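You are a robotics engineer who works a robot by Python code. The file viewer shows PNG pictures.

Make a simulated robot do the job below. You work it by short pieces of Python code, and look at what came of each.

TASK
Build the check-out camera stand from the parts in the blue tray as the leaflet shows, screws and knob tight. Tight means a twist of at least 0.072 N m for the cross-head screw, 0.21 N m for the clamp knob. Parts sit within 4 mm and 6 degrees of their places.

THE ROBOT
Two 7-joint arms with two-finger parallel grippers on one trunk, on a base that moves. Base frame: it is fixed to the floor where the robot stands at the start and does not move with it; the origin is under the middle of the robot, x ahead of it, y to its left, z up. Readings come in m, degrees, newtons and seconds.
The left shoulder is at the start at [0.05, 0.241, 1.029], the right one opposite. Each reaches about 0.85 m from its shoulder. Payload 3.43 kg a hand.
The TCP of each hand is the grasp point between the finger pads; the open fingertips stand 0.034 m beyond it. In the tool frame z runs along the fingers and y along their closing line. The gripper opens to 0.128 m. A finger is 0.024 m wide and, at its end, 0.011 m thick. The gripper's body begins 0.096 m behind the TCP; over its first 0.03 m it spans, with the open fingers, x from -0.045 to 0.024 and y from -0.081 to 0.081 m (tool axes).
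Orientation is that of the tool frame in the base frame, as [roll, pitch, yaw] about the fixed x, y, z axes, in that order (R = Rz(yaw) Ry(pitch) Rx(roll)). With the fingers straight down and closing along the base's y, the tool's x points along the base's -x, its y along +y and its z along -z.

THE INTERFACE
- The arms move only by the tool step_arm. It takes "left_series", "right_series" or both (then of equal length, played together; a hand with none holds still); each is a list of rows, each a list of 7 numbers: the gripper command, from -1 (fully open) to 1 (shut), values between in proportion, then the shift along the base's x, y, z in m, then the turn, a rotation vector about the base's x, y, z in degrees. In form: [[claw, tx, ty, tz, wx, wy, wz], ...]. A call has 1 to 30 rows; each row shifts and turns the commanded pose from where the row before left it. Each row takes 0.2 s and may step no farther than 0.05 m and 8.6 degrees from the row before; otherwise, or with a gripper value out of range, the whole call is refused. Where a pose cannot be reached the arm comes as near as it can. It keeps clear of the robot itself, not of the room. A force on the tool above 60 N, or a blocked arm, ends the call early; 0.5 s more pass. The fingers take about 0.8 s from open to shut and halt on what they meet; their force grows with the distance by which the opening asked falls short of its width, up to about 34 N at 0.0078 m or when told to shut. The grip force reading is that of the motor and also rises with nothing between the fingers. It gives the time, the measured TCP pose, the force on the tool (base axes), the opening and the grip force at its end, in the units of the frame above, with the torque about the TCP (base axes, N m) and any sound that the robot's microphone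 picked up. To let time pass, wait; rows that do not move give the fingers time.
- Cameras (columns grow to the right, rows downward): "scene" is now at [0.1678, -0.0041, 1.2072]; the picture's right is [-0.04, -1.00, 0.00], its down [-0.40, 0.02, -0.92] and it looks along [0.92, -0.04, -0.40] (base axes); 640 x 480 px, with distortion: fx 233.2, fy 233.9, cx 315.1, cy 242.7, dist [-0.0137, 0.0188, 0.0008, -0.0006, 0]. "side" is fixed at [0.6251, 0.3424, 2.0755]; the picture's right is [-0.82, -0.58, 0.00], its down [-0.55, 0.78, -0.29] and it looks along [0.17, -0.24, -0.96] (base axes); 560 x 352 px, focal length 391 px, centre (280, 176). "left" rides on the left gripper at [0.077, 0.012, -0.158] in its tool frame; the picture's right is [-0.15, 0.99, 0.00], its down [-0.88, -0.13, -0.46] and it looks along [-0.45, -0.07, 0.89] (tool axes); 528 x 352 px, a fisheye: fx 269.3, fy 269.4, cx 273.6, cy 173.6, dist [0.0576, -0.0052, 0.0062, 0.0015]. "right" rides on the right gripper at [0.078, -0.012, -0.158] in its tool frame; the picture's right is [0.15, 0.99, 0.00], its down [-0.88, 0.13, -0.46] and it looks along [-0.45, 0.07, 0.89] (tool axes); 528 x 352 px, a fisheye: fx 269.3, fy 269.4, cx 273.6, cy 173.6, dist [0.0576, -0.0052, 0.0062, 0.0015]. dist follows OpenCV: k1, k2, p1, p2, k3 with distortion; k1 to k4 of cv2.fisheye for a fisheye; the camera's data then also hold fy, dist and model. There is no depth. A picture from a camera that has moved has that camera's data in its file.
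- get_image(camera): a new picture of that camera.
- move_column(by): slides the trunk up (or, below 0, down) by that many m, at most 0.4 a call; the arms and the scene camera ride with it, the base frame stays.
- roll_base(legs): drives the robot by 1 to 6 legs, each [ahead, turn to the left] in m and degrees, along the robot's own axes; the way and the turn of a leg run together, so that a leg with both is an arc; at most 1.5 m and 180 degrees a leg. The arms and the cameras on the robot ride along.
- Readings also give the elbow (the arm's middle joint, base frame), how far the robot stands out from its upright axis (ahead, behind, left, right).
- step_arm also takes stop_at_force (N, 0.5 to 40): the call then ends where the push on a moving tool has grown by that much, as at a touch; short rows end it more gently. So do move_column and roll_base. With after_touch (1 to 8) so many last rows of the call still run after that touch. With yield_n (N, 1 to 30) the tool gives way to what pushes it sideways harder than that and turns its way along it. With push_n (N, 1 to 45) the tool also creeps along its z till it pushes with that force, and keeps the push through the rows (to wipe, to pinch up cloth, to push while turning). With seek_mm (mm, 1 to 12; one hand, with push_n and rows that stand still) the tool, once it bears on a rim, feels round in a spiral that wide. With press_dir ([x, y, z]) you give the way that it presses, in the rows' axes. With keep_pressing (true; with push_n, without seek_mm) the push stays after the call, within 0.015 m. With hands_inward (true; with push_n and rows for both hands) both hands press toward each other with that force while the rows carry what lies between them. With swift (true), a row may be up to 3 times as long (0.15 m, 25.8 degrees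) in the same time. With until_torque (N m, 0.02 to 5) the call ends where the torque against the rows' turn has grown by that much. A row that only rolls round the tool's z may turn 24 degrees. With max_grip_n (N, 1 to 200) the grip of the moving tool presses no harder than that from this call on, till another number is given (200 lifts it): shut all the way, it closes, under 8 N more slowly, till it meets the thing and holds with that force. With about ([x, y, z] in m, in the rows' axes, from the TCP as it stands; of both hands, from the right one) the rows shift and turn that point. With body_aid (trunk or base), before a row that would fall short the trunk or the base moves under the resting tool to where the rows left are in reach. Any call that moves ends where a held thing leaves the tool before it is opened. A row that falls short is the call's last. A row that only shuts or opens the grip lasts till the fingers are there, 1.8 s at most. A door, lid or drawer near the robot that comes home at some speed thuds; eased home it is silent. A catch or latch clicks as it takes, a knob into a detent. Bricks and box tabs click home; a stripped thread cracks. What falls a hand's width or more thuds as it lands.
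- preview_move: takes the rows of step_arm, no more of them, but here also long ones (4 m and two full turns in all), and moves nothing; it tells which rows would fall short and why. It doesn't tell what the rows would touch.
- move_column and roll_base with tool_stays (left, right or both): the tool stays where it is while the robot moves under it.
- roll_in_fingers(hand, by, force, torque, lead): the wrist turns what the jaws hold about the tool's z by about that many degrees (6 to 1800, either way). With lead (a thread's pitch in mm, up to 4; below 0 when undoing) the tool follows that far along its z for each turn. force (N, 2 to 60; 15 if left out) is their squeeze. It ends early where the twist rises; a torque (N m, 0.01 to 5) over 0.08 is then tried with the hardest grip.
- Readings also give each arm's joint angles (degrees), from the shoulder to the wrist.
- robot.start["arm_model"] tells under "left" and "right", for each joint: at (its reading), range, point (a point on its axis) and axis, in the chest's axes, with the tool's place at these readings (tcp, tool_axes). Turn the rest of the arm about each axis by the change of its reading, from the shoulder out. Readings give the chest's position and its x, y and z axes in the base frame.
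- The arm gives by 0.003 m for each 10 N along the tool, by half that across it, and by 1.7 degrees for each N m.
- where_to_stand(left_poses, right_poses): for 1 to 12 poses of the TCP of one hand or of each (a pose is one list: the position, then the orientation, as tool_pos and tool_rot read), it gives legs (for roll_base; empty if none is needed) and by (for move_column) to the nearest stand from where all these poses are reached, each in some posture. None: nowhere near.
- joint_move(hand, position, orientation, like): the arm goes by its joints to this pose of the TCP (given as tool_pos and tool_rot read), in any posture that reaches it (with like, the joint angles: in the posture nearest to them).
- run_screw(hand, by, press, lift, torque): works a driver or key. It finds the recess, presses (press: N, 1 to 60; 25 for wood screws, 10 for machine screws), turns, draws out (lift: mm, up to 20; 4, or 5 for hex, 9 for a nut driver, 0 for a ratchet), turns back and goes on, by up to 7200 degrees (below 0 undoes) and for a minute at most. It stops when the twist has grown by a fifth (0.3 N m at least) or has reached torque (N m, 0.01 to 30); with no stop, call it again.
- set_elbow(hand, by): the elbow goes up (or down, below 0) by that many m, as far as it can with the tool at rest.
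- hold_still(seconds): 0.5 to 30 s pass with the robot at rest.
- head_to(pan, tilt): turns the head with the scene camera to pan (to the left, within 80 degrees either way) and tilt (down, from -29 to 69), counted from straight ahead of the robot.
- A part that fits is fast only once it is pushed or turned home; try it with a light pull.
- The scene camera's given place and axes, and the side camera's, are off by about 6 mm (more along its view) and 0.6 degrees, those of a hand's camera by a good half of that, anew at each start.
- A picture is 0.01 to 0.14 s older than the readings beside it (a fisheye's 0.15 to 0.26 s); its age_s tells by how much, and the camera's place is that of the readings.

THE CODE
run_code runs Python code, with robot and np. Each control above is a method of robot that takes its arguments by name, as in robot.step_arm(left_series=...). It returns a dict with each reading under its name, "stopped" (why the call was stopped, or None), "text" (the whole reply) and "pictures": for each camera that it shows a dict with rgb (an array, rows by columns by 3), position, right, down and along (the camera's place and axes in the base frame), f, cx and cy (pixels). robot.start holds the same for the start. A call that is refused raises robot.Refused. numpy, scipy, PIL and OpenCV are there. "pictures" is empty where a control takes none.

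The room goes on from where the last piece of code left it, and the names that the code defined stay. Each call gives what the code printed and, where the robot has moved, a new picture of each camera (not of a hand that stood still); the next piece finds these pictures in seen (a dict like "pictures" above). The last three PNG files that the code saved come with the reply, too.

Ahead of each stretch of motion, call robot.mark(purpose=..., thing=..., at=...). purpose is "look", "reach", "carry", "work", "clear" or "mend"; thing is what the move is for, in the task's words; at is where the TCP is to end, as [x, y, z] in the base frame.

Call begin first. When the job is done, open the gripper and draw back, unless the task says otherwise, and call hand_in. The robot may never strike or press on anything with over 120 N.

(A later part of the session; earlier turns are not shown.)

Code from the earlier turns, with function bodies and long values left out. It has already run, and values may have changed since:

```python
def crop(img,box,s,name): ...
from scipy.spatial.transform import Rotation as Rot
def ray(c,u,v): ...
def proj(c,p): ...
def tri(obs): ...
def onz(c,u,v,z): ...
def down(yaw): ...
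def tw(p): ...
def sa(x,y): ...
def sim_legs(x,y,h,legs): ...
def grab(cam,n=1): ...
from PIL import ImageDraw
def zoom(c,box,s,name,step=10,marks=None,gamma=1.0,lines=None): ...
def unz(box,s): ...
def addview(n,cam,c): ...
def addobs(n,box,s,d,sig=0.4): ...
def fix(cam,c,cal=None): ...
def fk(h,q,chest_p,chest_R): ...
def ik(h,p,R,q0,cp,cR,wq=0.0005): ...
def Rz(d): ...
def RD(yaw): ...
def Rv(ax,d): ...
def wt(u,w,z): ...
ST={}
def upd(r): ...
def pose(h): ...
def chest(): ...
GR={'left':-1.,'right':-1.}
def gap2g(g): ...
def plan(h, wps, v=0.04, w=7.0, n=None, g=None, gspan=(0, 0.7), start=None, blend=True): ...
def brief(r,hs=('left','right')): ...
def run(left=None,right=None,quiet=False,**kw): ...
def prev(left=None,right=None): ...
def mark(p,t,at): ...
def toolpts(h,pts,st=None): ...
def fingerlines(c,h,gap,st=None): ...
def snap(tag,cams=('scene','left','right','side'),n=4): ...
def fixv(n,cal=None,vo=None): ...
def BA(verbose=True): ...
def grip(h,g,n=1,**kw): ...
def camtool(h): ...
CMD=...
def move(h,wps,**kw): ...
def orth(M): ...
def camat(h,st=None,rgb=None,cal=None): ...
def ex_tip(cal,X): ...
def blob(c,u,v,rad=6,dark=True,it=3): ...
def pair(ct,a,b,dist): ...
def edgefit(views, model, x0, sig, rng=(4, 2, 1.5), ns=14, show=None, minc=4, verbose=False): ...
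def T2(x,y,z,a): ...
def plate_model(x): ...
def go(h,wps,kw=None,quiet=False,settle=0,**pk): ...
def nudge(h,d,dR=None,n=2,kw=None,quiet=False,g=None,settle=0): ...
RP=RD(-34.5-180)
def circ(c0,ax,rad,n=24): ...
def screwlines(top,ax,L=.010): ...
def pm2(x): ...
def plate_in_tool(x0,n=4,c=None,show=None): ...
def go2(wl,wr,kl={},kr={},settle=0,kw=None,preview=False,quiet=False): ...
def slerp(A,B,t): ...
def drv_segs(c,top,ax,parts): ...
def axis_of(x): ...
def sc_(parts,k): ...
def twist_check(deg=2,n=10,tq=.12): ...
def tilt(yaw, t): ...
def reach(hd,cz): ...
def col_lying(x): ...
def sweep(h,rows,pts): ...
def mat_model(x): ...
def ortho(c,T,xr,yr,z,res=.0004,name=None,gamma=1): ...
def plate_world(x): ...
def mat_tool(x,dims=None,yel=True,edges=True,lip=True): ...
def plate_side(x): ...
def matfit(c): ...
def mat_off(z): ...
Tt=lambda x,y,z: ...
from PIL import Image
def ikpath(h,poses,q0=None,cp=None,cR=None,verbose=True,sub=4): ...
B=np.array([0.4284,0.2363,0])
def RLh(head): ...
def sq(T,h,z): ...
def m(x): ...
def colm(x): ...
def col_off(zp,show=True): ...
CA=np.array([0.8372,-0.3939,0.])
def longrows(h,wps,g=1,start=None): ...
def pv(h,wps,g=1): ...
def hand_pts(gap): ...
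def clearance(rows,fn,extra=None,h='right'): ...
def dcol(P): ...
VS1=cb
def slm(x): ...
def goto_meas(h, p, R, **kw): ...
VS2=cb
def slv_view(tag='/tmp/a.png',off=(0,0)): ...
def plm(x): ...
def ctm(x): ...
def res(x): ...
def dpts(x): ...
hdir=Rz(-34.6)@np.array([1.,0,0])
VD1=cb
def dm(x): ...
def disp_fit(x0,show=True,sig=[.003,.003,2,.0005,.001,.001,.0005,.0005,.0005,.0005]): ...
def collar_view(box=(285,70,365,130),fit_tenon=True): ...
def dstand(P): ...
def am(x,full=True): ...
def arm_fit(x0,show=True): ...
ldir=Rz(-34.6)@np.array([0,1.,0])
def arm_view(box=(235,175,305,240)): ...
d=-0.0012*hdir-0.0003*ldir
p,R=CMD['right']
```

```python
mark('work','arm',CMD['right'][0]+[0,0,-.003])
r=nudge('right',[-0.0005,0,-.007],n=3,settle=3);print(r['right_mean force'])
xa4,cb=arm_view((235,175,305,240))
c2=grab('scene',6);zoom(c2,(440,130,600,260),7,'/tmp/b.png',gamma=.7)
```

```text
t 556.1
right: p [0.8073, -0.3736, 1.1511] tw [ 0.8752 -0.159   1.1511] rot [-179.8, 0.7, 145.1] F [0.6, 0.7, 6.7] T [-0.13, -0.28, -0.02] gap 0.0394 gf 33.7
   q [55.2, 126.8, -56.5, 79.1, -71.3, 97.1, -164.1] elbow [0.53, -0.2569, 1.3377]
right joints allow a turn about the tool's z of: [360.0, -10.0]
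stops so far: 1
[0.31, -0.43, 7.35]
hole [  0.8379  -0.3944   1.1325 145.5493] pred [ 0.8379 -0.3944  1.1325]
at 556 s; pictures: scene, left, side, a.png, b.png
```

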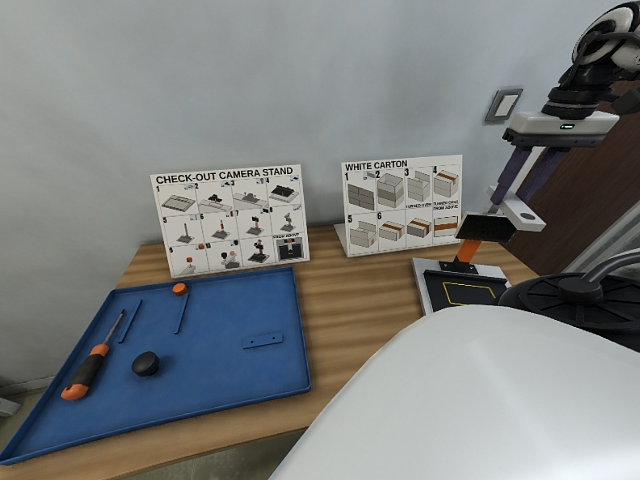

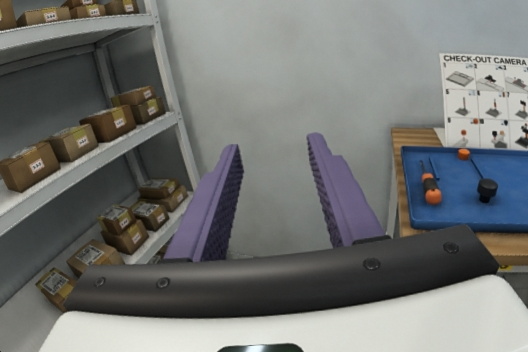

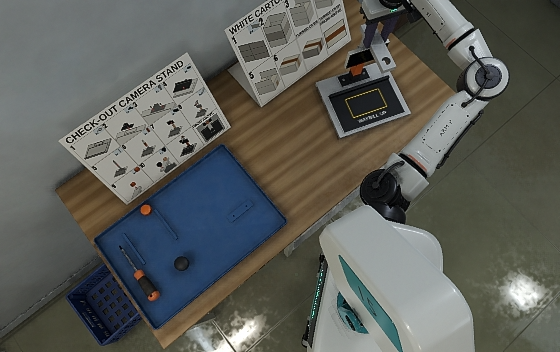

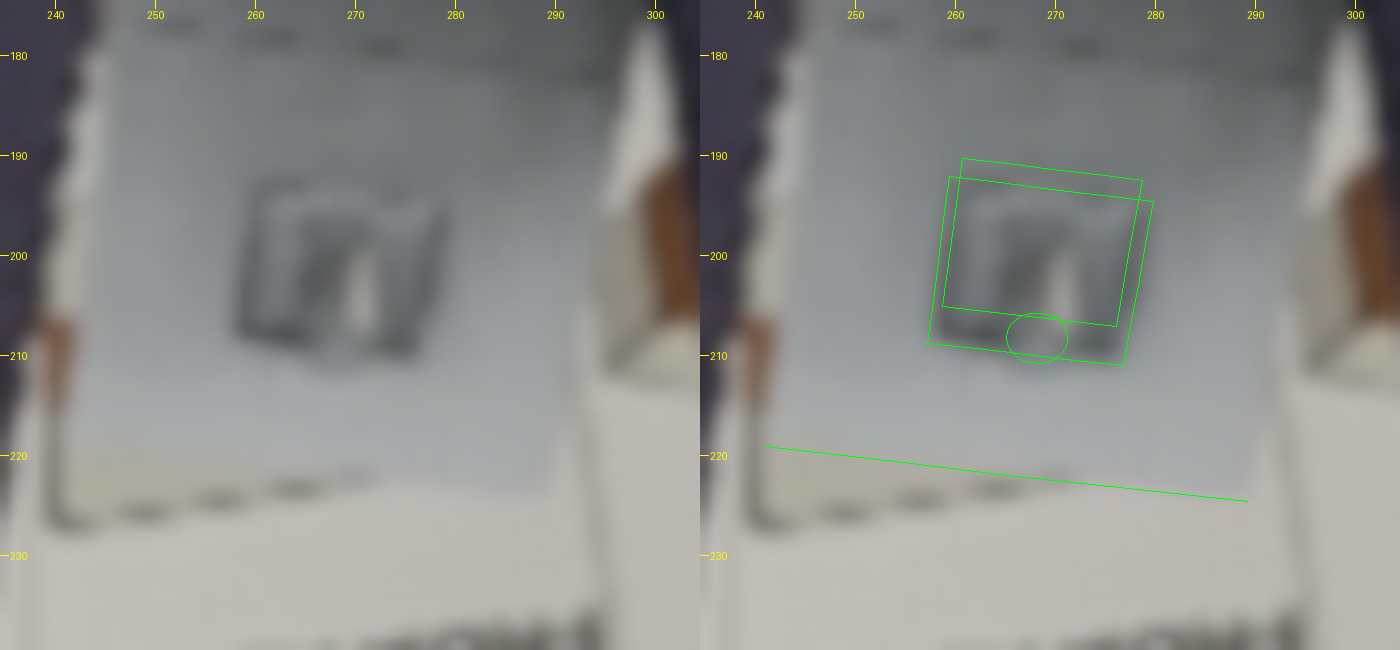

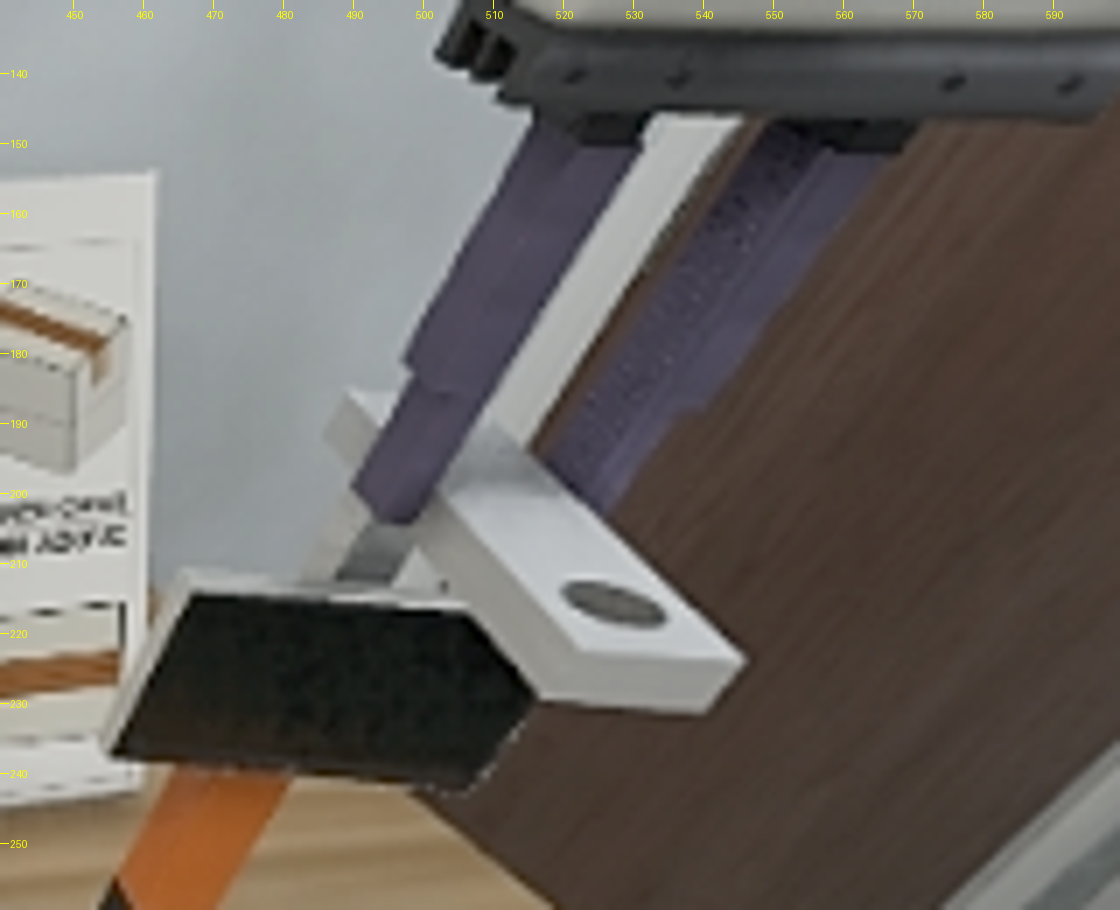

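```python
c3=fix('side',grab('side',6))
zoom(c3,(180,120,480,352),4.5,'/tmp/a.png',gamma=.6,step=20)
zoom(VD1,(0,40,260,290),5,'/tmp/b.png',gamma=.6,step=20)
for nm,uv in(('w1',(160,95)),('w2',(193,165))):
    P=onz(VD1,*uv,0.05);print(nm,P,tw(P),Rz(-21.4)@(P-B))
print(ST['stands out'])
# knob from three hand views
def orange(c,box):
    x0,y0,x1,y1=box;im=c['rgb'][y0:y1,x0:x1].astype(float);m_=(im[...,0]>150)&(im[...,0]-im[...,2]>90);yy,xx=np.nonzero(m_);return xx.mean()+x0,yy.mean()+y0,m_.sum()
obs=[]
for v,box in((VS1,(325,115,370,155)),(VS2,(340,135,390,185)),(VD1,(465,150,500,185))):
    u_,v_,n_=orange(v,box);print(u_,v_,n_,onz(v,u_,v_,.875));obs.append((v,u_,v_))
print(tri(obs))
zoom(VS2,(335,130,395,190),12,'/tmp/c.png')
```

```text
w1 [0.3375 0.405  0.05  ] [0.2251 0.4768 0.05  ] [-0.023   0.1903  0.05  ]
w2 [0.4151 0.0627 0.05  ] [0.3861 0.1649 0.05  ] [-0.0757 -0.1568  0.05  ]
[0.465, 0.28, 0.587, 0.763]
347.1047381546135 134.96508728179552 401 [1.1169 0.3792 0.875 ]
366.1235294117647 158.61911764705883 680 [1.1168 0.38   0.875 ]
483.57798165137615 169.6422018348624 218 [1.1146 0.3818 0.875 ]
(array([1.1185, 0.3794, 0.871 ]), [0.0001, 0.0001, 0.0])
at 556 s; pictures: a.png, b.png, c.png
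```

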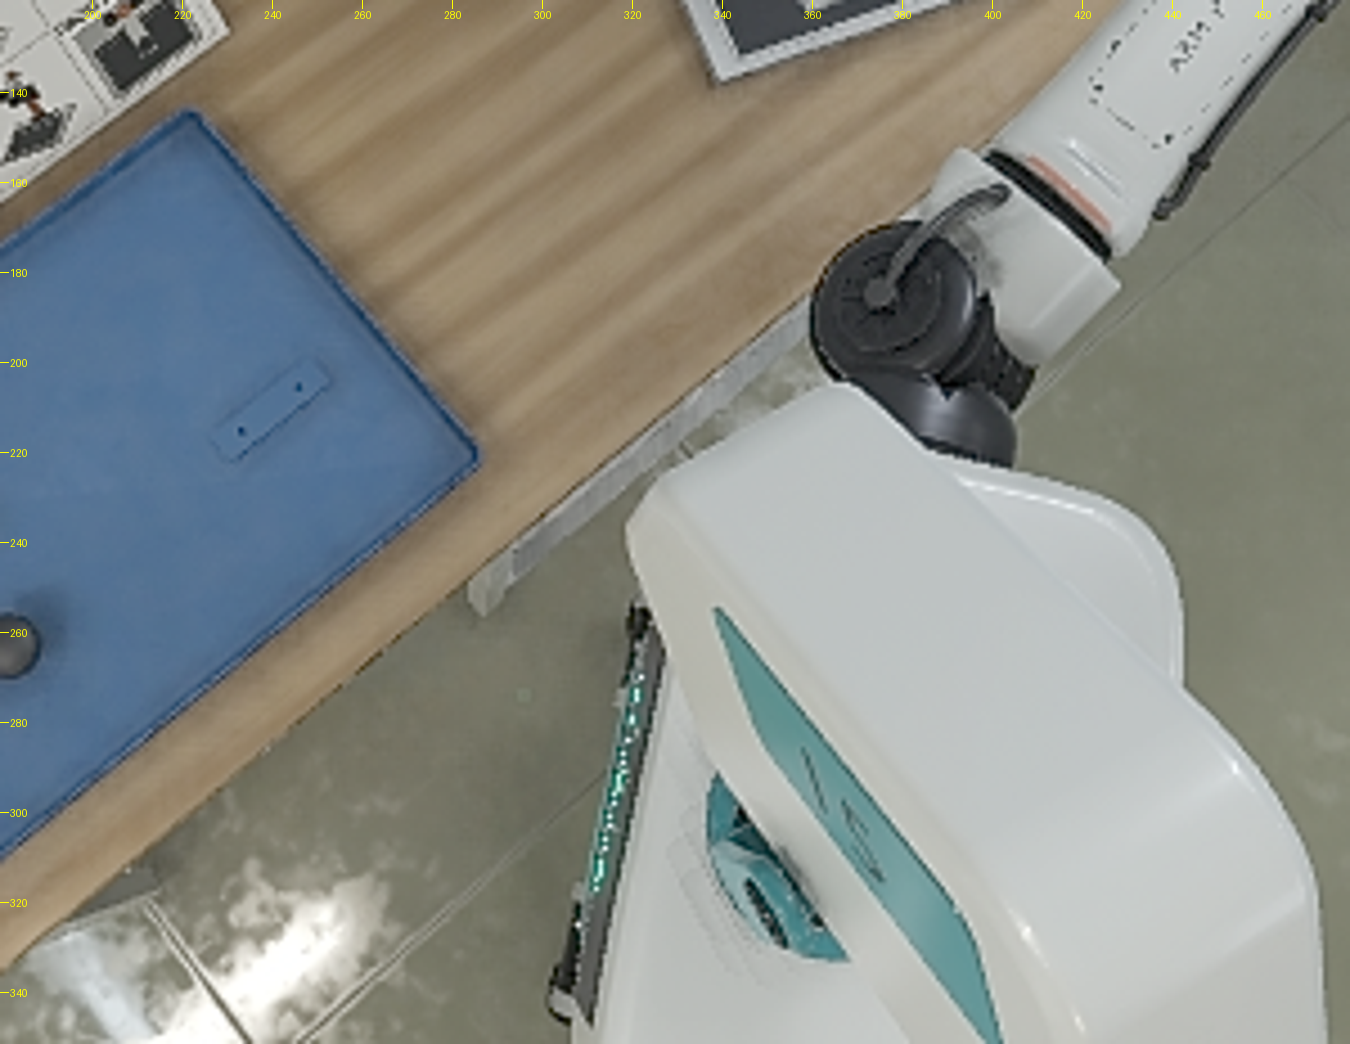

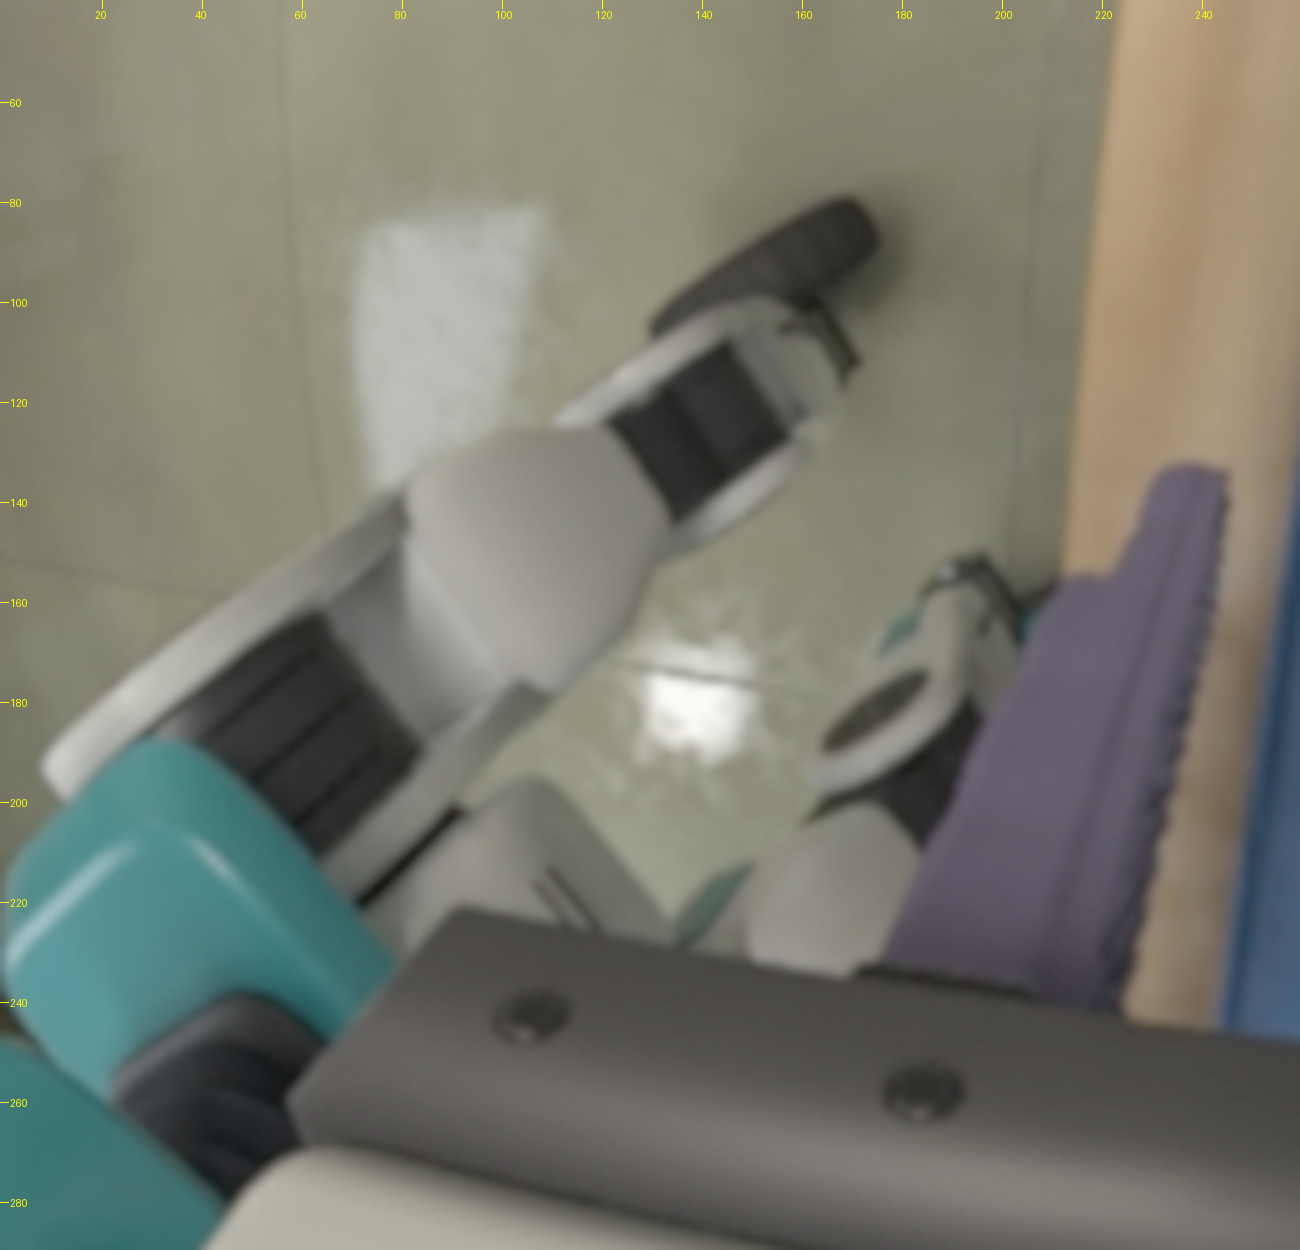

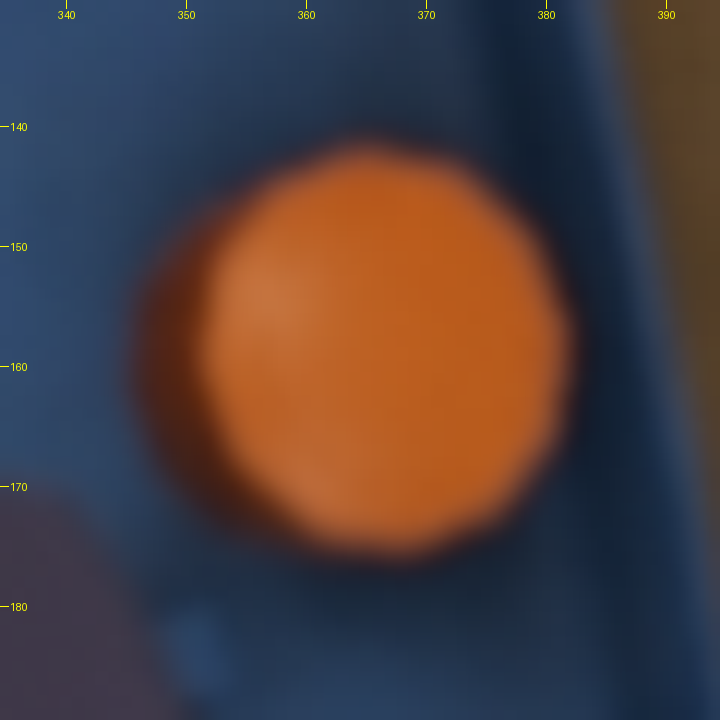

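```python
K=np.array([1.1180,0.3795,0])
Tk=T2(K[0],K[1],0,-14.55)
ims=[]
for v in (VS2,VS1):
    ortho(v,Tk,(-.05,.05),(-.05,.05),.860,res=.00016,name='/tmp/o.png',gamma=.7)
    im=Image.open('/tmp/o.png').copy();d_=ImageDraw.Draw(im);n_=im.size[0]
    for k in range(-4,5):
        s_=n_/2-k*.01/.00016;d_.line([s_,0,s_,10],fill=(255,255,0));d_.text((s_-6,12),str(k*10),fill=(255,255,0));d_.line([0,s_,10,s_],fill=(255,255,0));d_.text((12,s_-5),str(k*10),fill=(255,255,0))
    ims.append(im)
im=Image.new('RGB',(ims[0].size[0]*2,ims[0].size[1]));im.paste(ims[0],(0,0));im.paste(ims[1],(ims[0].size[0],0));im.save('/tmp/a.png')
print(tri([(VS1,318,68.5),(VS2,328.5,71.5)]))
```

```text
(array([1.1224, 0.4712, 0.8754]), [0.0005, 0.0005])
at 556 s; pictures: o.png, a.png
```

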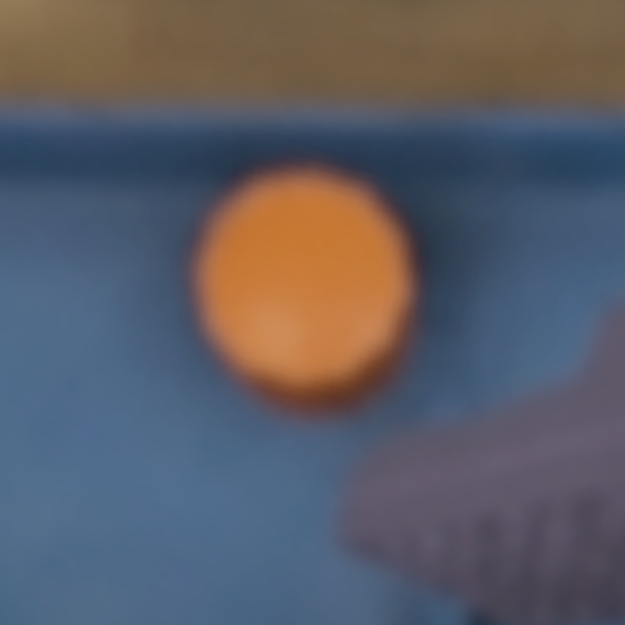

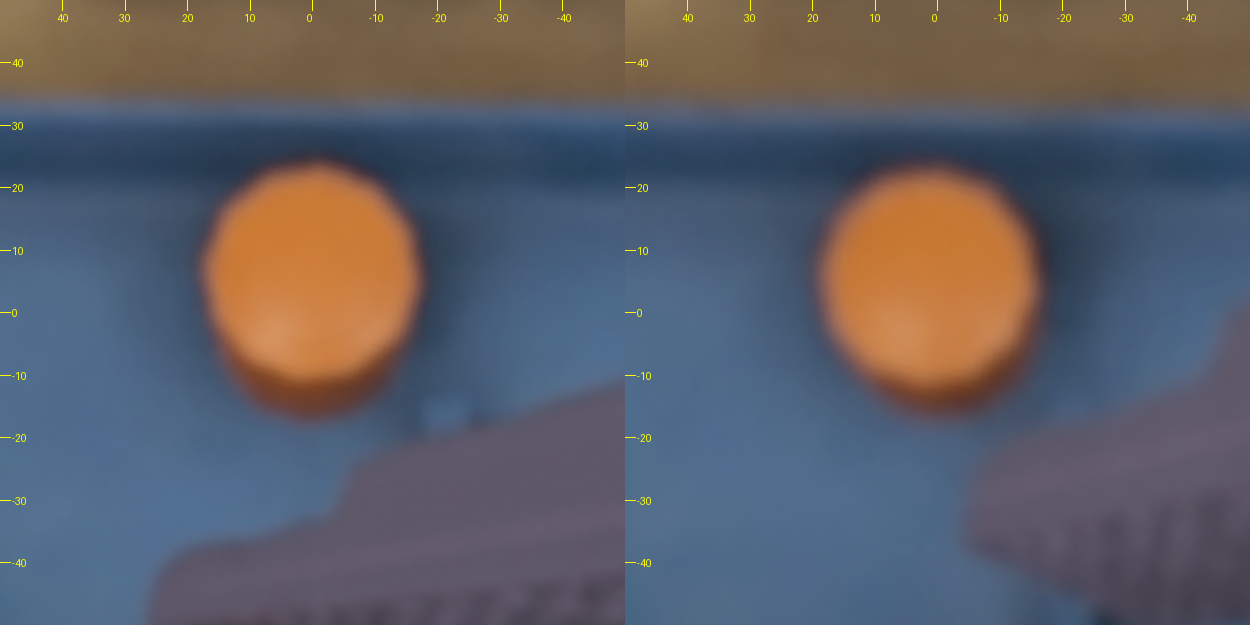

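```python
def dstand2(P):
    Q_=(P-CA)@Rz(-34.6)
    lo=np.array([-.135,-.02,1.114]);hi=np.array([.02,.02,1.133]);d2=np.linalg.norm(np.maximum(np.maximum(lo-Q_,Q_-hi),0),axis=1)
    return np.minimum(dstand(P),d2)
p,R=CMD['right']
w1=[(p+[0,0,.055],R),(p+[0,0,.055]+0.09*ldir,RD(-45)),(np.array([0.87,-0.14,1.11]),RD(-110)),(np.array([0.92,-0.02,1.04]),RD(-170))]
GR['right']=gap2g(.06);rows=move('right',w1,n=24,g=gap2g(.05),gspan=(.5,.9));GR['right']=1
print(clearance(rows,dstand2),np.linalg.norm(np.array(rows)[:,4:],axis=1).max());prev(right=rows)
RK=RD(-187.5);print(robot.where_to_stand(right_poses=[[K[0],K[1],z,180,0,-7.5] for z in(.893,.95)])['text'])
```

```text
[0.009, 0.009, 0.019, 0.026, 0.032, 0.039, 0.053, 0.068, 0.086, 0.104, 0.121, 0.135, 0.15, 0.169, 0.181, 0.188, 0.19, 0.193, 0.199, 0.207, 0.216, 0.223, 0.227, 0.229] 7.832031250000022
24 rows: every row is in reach
legs: [[0.0, 45.0], [0.2121, 0.0], [0.0, -30.0]]
by: 0.0
at 556 s; pictures: scene, side
```

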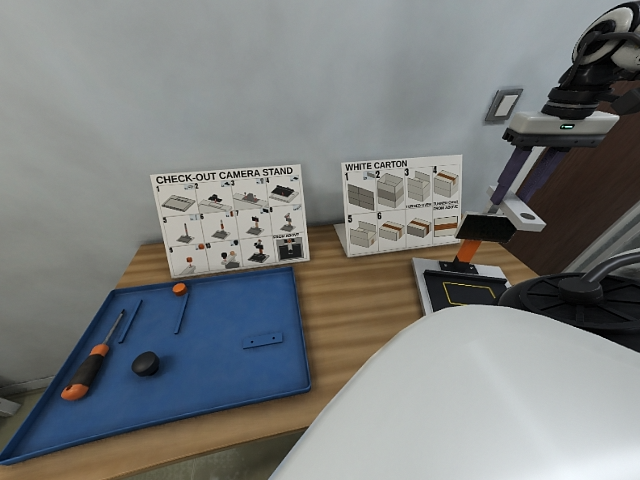

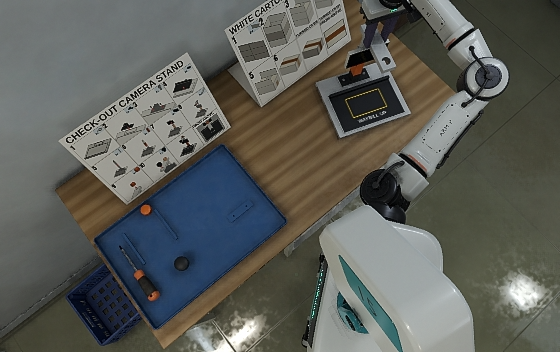

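```python
cp0,_=chest()
RO_=CA-0.109*hdir
for hd_ in(36,39,42):
    print('heading',hd_)
    ikpath('right',[('pre',K+[0,0,.95],RK),('knob',K+[0,0,.892],RK),('mid',np.array([0.93,0.0,1.08]),RD(-200)),('mid2',np.array([0.86,-0.25,1.14]),RD(-210)),('top',CA+[0,0,1.195],RP),('end',CA+[0,0,1.17],RP),('dome',RO_+[0,0,1.19],RP)],q0=[80,40,-80,90,-95,90,60],cp=cp0,cR=Rz(hd_))
```

```text
heading 36
pre [ 83.  21. -82.  32. -98.  88.  55.] err 0.0000 0.0 margin 27 (J6) elbow tw [0.83 0.39 1.2 ]
knob [ 78.  17. -82.  25. -99.  82.  51.] err 0.0000 0.0 margin 23 (J4) elbow tw [0.81 0.41 1.17]
mid [ 87. 106. -71. 120. -81. 104.  71.] err 0.0000 0.0 margin 11 (J6) elbow tw [ 0.76 -0.02  1.24]
mid2 [ 88. 133. -63.  97. -85. 115.  31.] err 0.0000 0.0 margin 0 (J6) elbow tw [ 0.63 -0.08  1.25]
top [ 70. 129. -53.  56. -91. 115.   1.] err 0.0000 0.0 margin 0 (J6) elbow tw [ 0.66 -0.07  1.31]
end [ 75. 130. -58.  60. -92. 112.   3.] err 0.0000 0.0 margin 3 (J6) elbow tw [ 0.65 -0.07  1.29]
dome [ 76. 147. -60.  83. -80. 115.  12.] err 0.0136 1.6 margin 0 (J6) elbow tw [ 0.56 -0.08  1.3 ]
heading 39
pre [ 82.  29. -81.  41. -98.  88.  59.] err 0.0000 0.0 margin 27 (J6) elbow tw [0.85 0.38 1.2 ]
knob [ 77.  26. -82.  36. -99.  82.  57.] err 0.0000 0.0 margin 33 (J6) elbow tw [0.84 0.39 1.17]
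mid [ 87. 112. -71. 121. -80. 103.  69.] err 0.0000 0.0 margin 12 (J6) elbow tw [ 0.75 -0.02  1.25]
mid2 [ 88. 138. -64.  96. -85. 114.  29.] err 0.0000 0.0 margin 1 (J6) elbow tw [ 0.63 -0.07  1.25]
top [ 71. 132. -55.  54. -92. 114.  -1.] err 0.0000 0.0 margin 1 (J6) elbow tw [ 0.66 -0.05  1.31]
end [ 75. 133. -59.  58. -92. 112.   0.] err 0.0000 0.0 margin 3 (J6) elbow tw [ 0.65 -0.06  1.29]
dome [ 74. 147. -62.  75. -80. 115.   7.] err 0.0283 4.0 margin 0 (J6) elbow tw [ 0.58 -0.07  1.31]
heading 42
pre [ 81.  35. -81.  48. -98.  89.  62.] err 0.0000 0.0 margin 26 (J6) elbow tw [0.86 0.37 1.2 ]
knob [ 76.  33. -82.  44. -99.  82.  60.] err 0.0000 0.0 margin 33 (J6) elbow tw [0.85 0.38 1.17]
mid [ 86. 118. -70. 122. -80. 102.  68.] err 0.0000 0.0 margin 13 (J6) elbow tw [ 0.75 -0.02  1.25]
mid2 [ 86. 142. -64.  95. -85. 113.  27.] err 0.0000 0.0 margin 2 (J6) elbow tw [ 0.62 -0.06  1.26]
top [ 71. 135. -57.  51. -91. 113.  -4.] err 0.0000 0.0 margin 2 (J6) elbow tw [ 0.67 -0.04  1.31]
end [ 75. 136. -61.  55. -92. 111.  -2.] err 0.0000 0.0 margin 4 (J6) elbow tw [ 0.66 -0.05  1.3 ]
dome [ 70. 147. -66.  66. -79. 115.   1.] err 0.0387 6.7 margin 0 (J6) elbow tw [ 0.61 -0.05  1.32]
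at 556 s; pictures: none, as the robot has not moved
```

```python
mark('clear','arm',w1[1][0])
r=grip('right',gap2g(.06))
mark('reach','clamp knob',K+[0,0,.892])
r=go('right',w1,n=24,g=gap2g(.05),gspan=(.5,.9))
c3=grab('side',6);zoom(c3,(305,5,435,150),8,'/tmp/c.png',gamma=0.7)
c2=grab('scene',6);zoom(c2,(440,150,580,270),8,'/tmp/b.png',gamma=.7)
r=upd(robot.roll_base(legs=[[0,17.0]]));brief(r);print(r['robot x, y, heading'])
CMD['right']=pose('right');CMD['left']=pose('left')
```

```text
t 558.0
right: p [0.807, -0.3733, 1.1553] tw [ 0.8749 -0.1588  1.1553] rot [-179.9, 0.3, 145.1] F [-0.9, -0.8, 0.6] T [-0.01, -0.02, -0.03] gap 0.0603 gf 0.0
   q [54.3, 126.4, -55.3, 78.1, -71.1, 98.2, -164.4] elbow [0.5323, -0.2572, 1.3377]
right joints allow a turn about the tool's z of: [360.0, -10.0]
stops so far: 1
t 563.9
right: p [0.9201, -0.0191, 1.0422] tw [0.8955 0.2125 1.0422] rot [-179.9, -0.3, 9.8] F [-0.4, -0.4, -0.6] T [-0.01, -0.02, 0.02] gap 0.05 gf 0.2
   q [-10.9, 130.1, -6.9, 114.4, -57.3, 58.8, 28.1] elbow [0.7033, -0.1711, 1.4228]
right joints allow a turn about the tool's z of: [160.0, -210.0]
stops so far: 1
t 565.7
left: p [0.4673, 0.8675, 1.1047] tw [0.2346 0.957  1.1047] rot [156.6, -89.8, 45.2] F [-0.7, -0.2, 0.3] T [-0.01, 0.01, 0.01] gap 0.0506 gf 0.1
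   q [-45.8, 43.4, 49.4, 117.2, 133.8, -28.0, 108.1] elbow [0.0638, 0.5455, 1.0734]
right: p [0.9733, 0.1356, 1.0419] tw [0.9081 0.3756 1.0419] rot [180.0, 0.0, 26.8] F [0.1, -0.1, 1.3] T [0.01, 0.0, 0.02] gap 0.05 gf 0.0
   q [-11.3, 130.3, -6.6, 114.2, -57.3, 58.9, 28.2] elbow [0.8083, -0.0727, 1.4259]
stops so far: 1
[0.428, 0.2356, 38.5]
at 566 s; pictures: scene, right, left, side, c.png, b.png
```

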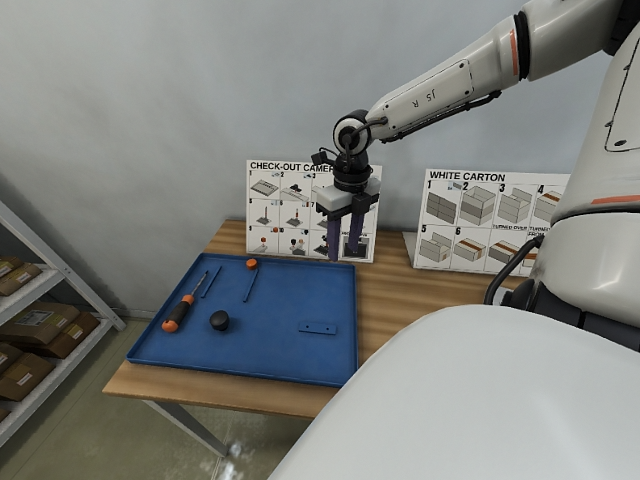

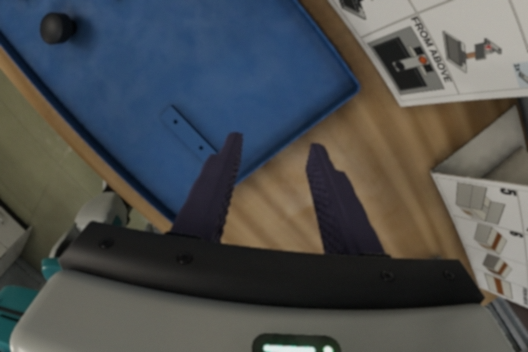

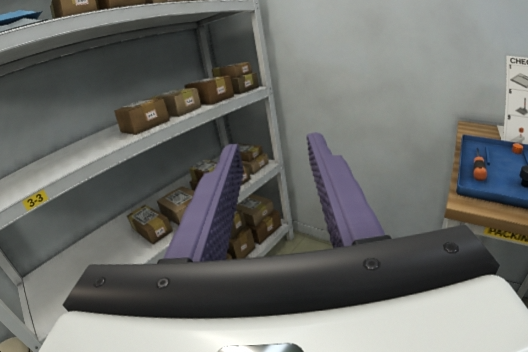

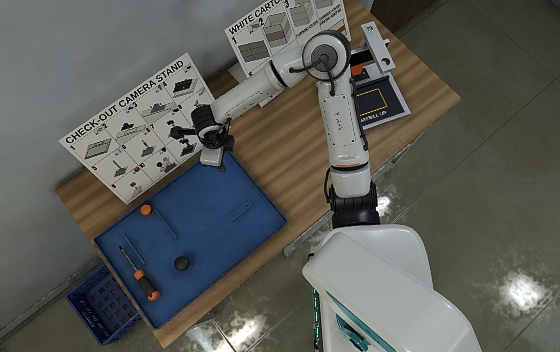

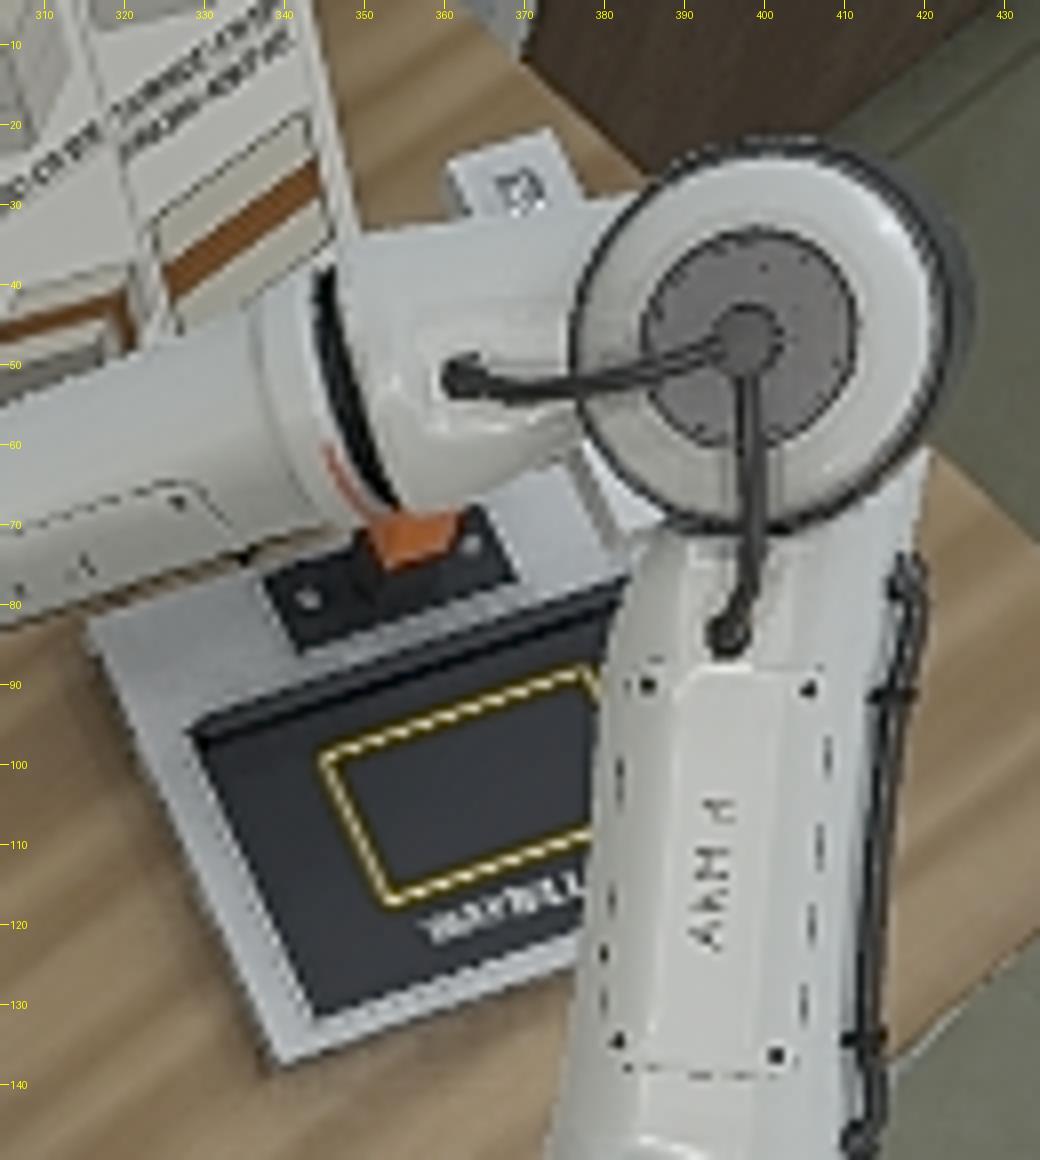

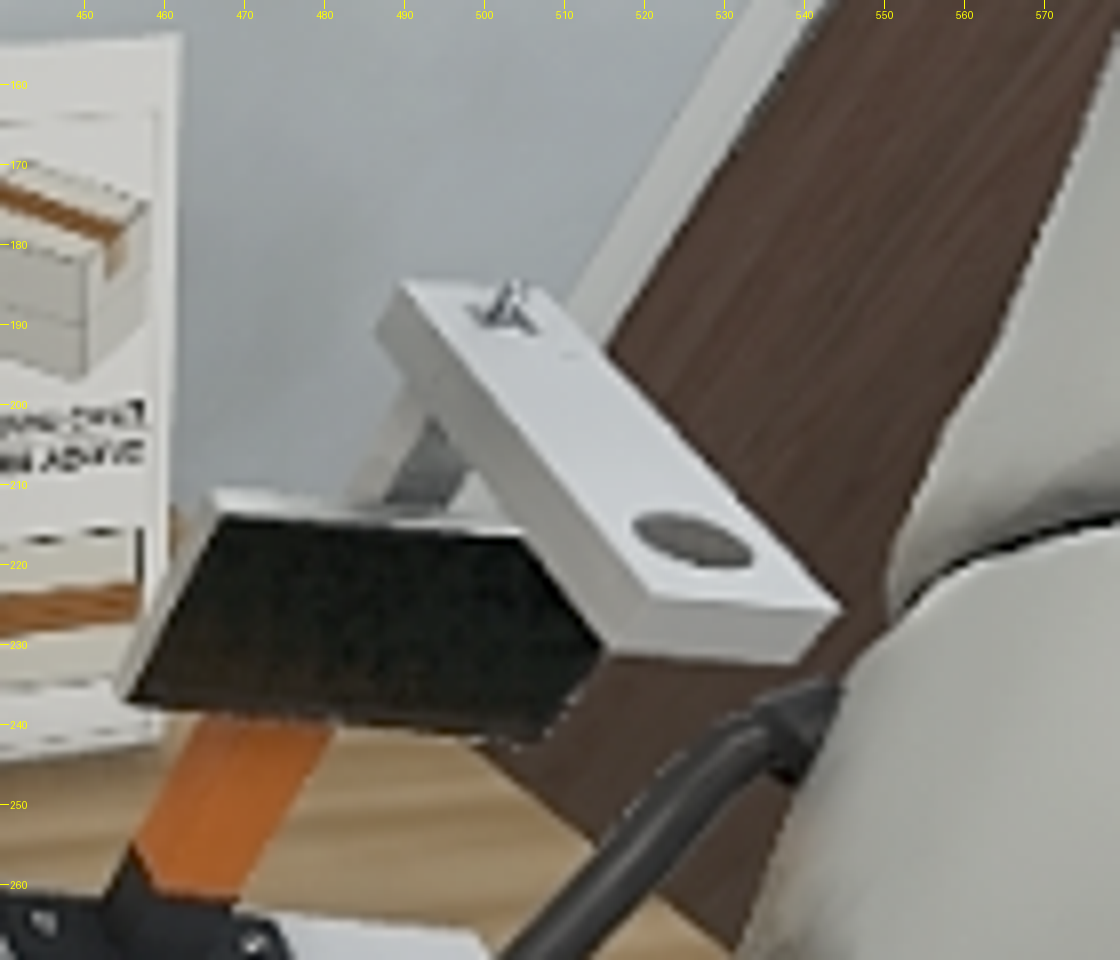

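```python
pv('right',[(K+[0,0,.955],RK),(K+[0,0,.892],RK)])
ikpath('right',[('pre',K+[0,0,.955],RK),('g',K+[0,0,.892],RK)],sub=8)
prev(right=move('right',[(K+[0,0,.955],RK)],n=14))
```

```text
right hand would fall short: row 1, 2 (row 1: joint 1, 2 at its end (1 is at the shoulder); short by 0.061 m and 7.0 degrees; another posture of the arm reaches the last pose; with body_aid the robot looks for a place from which the rows are in reach)
pre [-66. 147.  36.  69. -54.  54.  63.] err 0.0324 9.1 margin 0 (J1) elbow tw [0.85 0.34 1.33]
g [-66. 147.  27.  76. -52.  41.  64.] err 0.0536 12.3 margin 0 (J1) elbow tw [0.85 0.33 1.32]
14 rows: right hand would fall short: row 11, 12, 13, 14 (row 11: joint 1, 2 at its end (1 is at the shoulder); short by 0.021 m and 2.0 degrees; another posture of the arm reaches the last pose; with body_aid the robot looks for a place from which the rows are in reach)
at 566 s; pictures: scene, side
```

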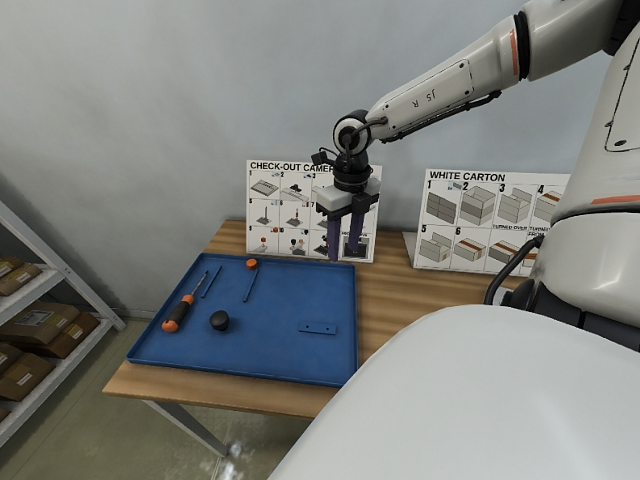

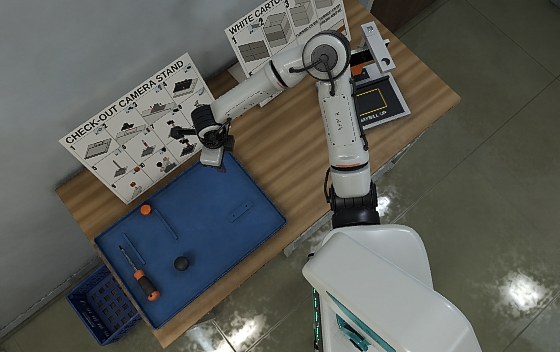

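```python
q0=np.array(ST['right_joint angles']);cp,cR=chest()
for zt in(.97,):
  for seed in([82,29,-81,41,-98,88,59],[60,35,-40,41,-120,100,50],[110,25,-130,41,-60,75,70]):
    q1,e,er,_=ik('right',K+[0,0,zt],RK,np.array(seed,float),cp,cR,wq=.0005);print(q1.round(),e)
    for s in np.linspace(0,1,9):
        p_,R_,pts=fk('right',q0+(q1-q0)*s,cp,cR);HP=np.array([tw(a) for a in p_+hand_pts(.05)@R_.T])
        leaf=(1.03+np.clip(HP[:,2]-.85,0,.26)*.54)-HP[:,0];leaf=np.where(HP[:,2]>1.13,9,leaf)
        print('  ',tw(p_).round(3),'tilt %.0f'%np.degrees(np.arccos(-R_[2,2])),'leaflet %.3f'%leaf.min(),'elbow',tw(pts[3]).round(2))
```

```text
[ 84.  27. -81.  40. -98.  90.  59.] 8.981945624494317e-08
   [0.908 0.375 1.042] tilt 0 leaflet 0.175 elbow [0.8  0.13 1.42]
   [0.971 0.346 1.042] tilt 8 leaflet 0.115 elbow [0.81 0.08 1.37]
   [1.01  0.326 1.011] tilt 13 leaflet 0.065 elbow [0.82 0.05 1.3 ]
   [1.026 0.334 0.962] tilt 18 leaflet 0.029 elbow [0.83 0.06 1.24]
   [1.025 0.375 0.914] tilt 20 leaflet -0.009 elbow [0.85 0.09 1.18]
   [1.014 0.439 0.883] tilt 21 leaflet -0.027 elbow [0.86 0.16 1.15]
   [0.999 0.514 0.88 ] tilt 18 leaflet -0.017 elbow [0.87 0.23 1.14]
   [0.99  0.586 0.908] tilt 11 leaflet 0.024 elbow [0.87 0.31 1.16]
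code167:9: RuntimeWarning: invalid value encountered in arccos
  print('  ',tw(p_).round(3),'tilt %.0f'%np.degrees(np.arccos(-R_[2,2])),'leaflet %.3f'%leaf.min(),'elbow',tw(pts[3]).round(2))
   [0.987 0.648 0.97 ] tilt nan leaflet 0.073 elbow [0.85 0.38 1.21]
[  74.   22.  -46.   40. -128.  100.   54.] 5.194513213928616e-07
   [0.908 0.375 1.042] tilt 0 leaflet 0.175 elbow [0.8  0.13 1.42]
   [0.98  0.356 1.053] tilt 8 leaflet 0.110 elbow [0.81 0.08 1.37]
   [1.033 0.336 1.037] tilt 13 leaflet 0.051 elbow [0.82 0.05 1.3 ]
   [1.065 0.336 0.999] tilt 16 leaflet 0.003 elbow [0.83 0.06 1.23]
   [1.077 0.366 0.955] tilt 16 leaflet -0.029 elbow [0.85 0.1  1.17]
   [1.072 0.424 0.92 ] tilt 15 leaflet -0.039 elbow [0.86 0.16 1.13]
   [1.052 0.5   0.908] tilt 13 leaflet -0.023 elbow [0.86 0.24 1.12]
   [1.022 0.578 0.925] tilt 8 leaflet 0.015 elbow [0.85 0.32 1.13]
   [0.987 0.648 0.97 ] tilt nan leaflet 0.073 elbow [0.83 0.39 1.16]
[ 100.   24. -128.   40.  -58.   76.   56.] 5.984441670882872e-07
   [0.908 0.375 1.042] tilt 0 leaflet 0.175 elbow [0.8  0.13 1.42]
   [0.957 0.336 1.024] tilt 10 leaflet 0.123 elbow [0.81 0.07 1.37]
   [0.973 0.321 0.972] tilt 20 leaflet 0.074 elbow [0.82 0.05 1.3 ]
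   [0.964 0.346 0.909] tilt 29 leaflet 0.021 elbow [0.83 0.06 1.23]
   [0.94  0.401 0.858] tilt 34 leaflet -0.007 elbow [0.85 0.11 1.18]
   [0.918 0.468 0.831] tilt 35 leaflet -0.013 elbow [0.87 0.18 1.15]
   [0.914 0.533 0.835] tilt 30 leaflet 0.002 elbow [0.88 0.26 1.16]
   [0.939 0.592 0.876] tilt 18 leaflet 0.032 elbow [0.87 0.33 1.21]
   [0.987 0.648 0.97 ] tilt nan leaflet 0.073 elbow [0.84 0.4  1.27]
at 566 s; pictures: none, as the robot has not moved
```

```python
def jpath(q1,verbose=False):
    ml=9;mz=9;me=9
    for s in np.linspace(0,1,13):
        p_,R_,pts=fk('right',q0+(q1-q0)*s,cp,cR);HP=np.array([tw(a) for a in p_+hand_pts(.05)@R_.T])
        leaf=(1.03+np.clip(HP[:,2]-.85,0,.26)*.54)-HP[:,0];leaf=np.where(HP[:,2]>1.13,9,leaf);ml=min(ml,leaf.min());mz=min(mz,HP[:,2].min())
        me=min(me,dstand2(np.linspace(pts[3],pts[5],5)).min())
        if verbose and round(s*12)%2==0: print('  ',tw(p_).round(3),'tilt %.0f'%np.degrees(np.arccos(np.clip(-R_[2,2],-1,1))),'elbow',tw(pts[3]).round(2))
    return ml,mz,me
for u_,w_,z_ in[(.90,.45,1.06),(.90,.50,1.08),(.93,.50,1.08),(.88,.55,1.08),(.92,.55,1.10),(.90,.42,1.05)]:
    for seed in([100,55,-90,90,-80,95,60],[85,55,-70,90,-95,100,60]):
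        q1,e,er,_=ik('right',wt(u_,w_,z_),RD(-175),np.array(seed,float),cp,cR,wq=.0005)
        print((u_,w_,z_),q1.round(),'leaflet %.3f minz %.3f elbow-stand %.3f'%jpath(q1))
```

```text
(0.9, 0.45, 1.06) [101.  71. -91. 107. -84.  98.  69.] leaflet 0.162 minz 0.966 elbow-stand 0.190
(0.9, 0.45, 1.06) [ 83.  70. -70. 107. -88. 104.  70.] leaflet 0.164 minz 0.976 elbow-stand 0.196
(0.9, 0.5, 1.08) [102.  61. -91.  98. -83.  99.  71.] leaflet 0.133 minz 0.961 elbow-stand 0.194
(0.9, 0.5, 1.08) [ 86.  60. -70.  98. -90. 107.  71.] leaflet 0.155 minz 0.972 elbow-stand 0.199
(0.93, 0.5, 1.08) [102.  61. -91.  92. -84.  99.  65.] leaflet 0.115 minz 0.957 elbow-stand 0.194
(0.93, 0.5, 1.08) [ 86.  59. -70.  92. -91. 107.  65.] leaflet 0.137 minz 0.970 elbow-stand 0.198
(0.88, 0.55, 1.08) [102.  52. -92.  93. -82.  97.  75.] leaflet 0.127 minz 0.948 elbow-stand 0.197
(0.88, 0.55, 1.08) [ 87.  51. -71.  93. -91. 107.  75.] leaflet 0.127 minz 0.957 elbow-stand 0.199
(0.92, 0.55, 1.1) [103.  51. -91.  84. -82. 100.  67.] leaflet 0.105 minz 0.951 elbow-stand 0.198
(0.92, 0.55, 1.1) [ 90.  50. -70.  84. -92. 109.  67.] leaflet 0.128 minz 0.963 elbow-stand 0.199
(0.9, 0.42, 1.05) [100.  77. -91. 111. -85.  97.  68.] leaflet 0.165 minz 0.969 elbow-stand 0.188
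(0.9, 0.42, 1.05) [ 82.  76. -71. 111. -88. 101.  68.] leaflet 0.167 minz 0.979 elbow-stand 0.194
at 566 s; pictures: none, as the robot has not moved
```

```python
Pw=wt(.90,.50,1.06);Rw=RD(-175)
q1,e,er,_=ik('right',Pw,Rw,np.array([84,58,-70,98,-90,104,70.]),cp,cR,wq=.0005);print(q1.round(),jpath(q1,True))
mark('reach','clamp knob',K+[0,0,.892])
r=upd(robot.joint_move(hand='right',position=[float(a) for a in Pw],orientation=[float(a) for a in Rot.from_matrix(Rw).as_euler('xyz',degrees=True)],like=[float(a) for a in q1]));brief(r,('right',))
CMD['right']=(Pw,Rw)
pv('right',[(K+[0,0,.945],RK),(K+[0,0,.892],RK)])
```

```text
[0.908 0.375 1.042] tilt 0 elbow [0.8  0.13 1.42]
   [0.931 0.339 1.045] tilt 5 elbow [0.8  0.07 1.38]
   [0.933 0.33  1.029] tilt 9 elbow [0.81 0.04 1.32]
   [0.926 0.352 1.01 ] tilt 13 elbow [0.82 0.05 1.26]
   [0.914 0.397 1.004] tilt 14 elbow [0.85 0.08 1.21]
   [0.905 0.45  1.02 ] tilt 10 elbow [0.87 0.14 1.2 ]
   [0.9  0.5  1.06] tilt 0 elbow [0.88 0.21 1.22]
[ 84.  60. -70.  99. -91. 105.  71.] (np.float64(0.15169629779603644), np.float64(0.9622933649454564), np.float64(0.19897677238710684))
t 570.0
right: p [0.9973, 0.2582, 1.0643] tw [0.9006 0.5003 1.0643] rot [180.0, 0.1, 5.0] F [0.3, -0.6, -0.4] T [-0.03, -0.01, 0.0] gap 0.05 gf 0.0
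   q [84.4, 60.2, -70.2, 98.8, -90.4, 105.3, 71.4] elbow [0.9089, -0.018, 1.2228]
stops so far: 1
every row is in reach
at 570 s; pictures: scene, right, left, side
```

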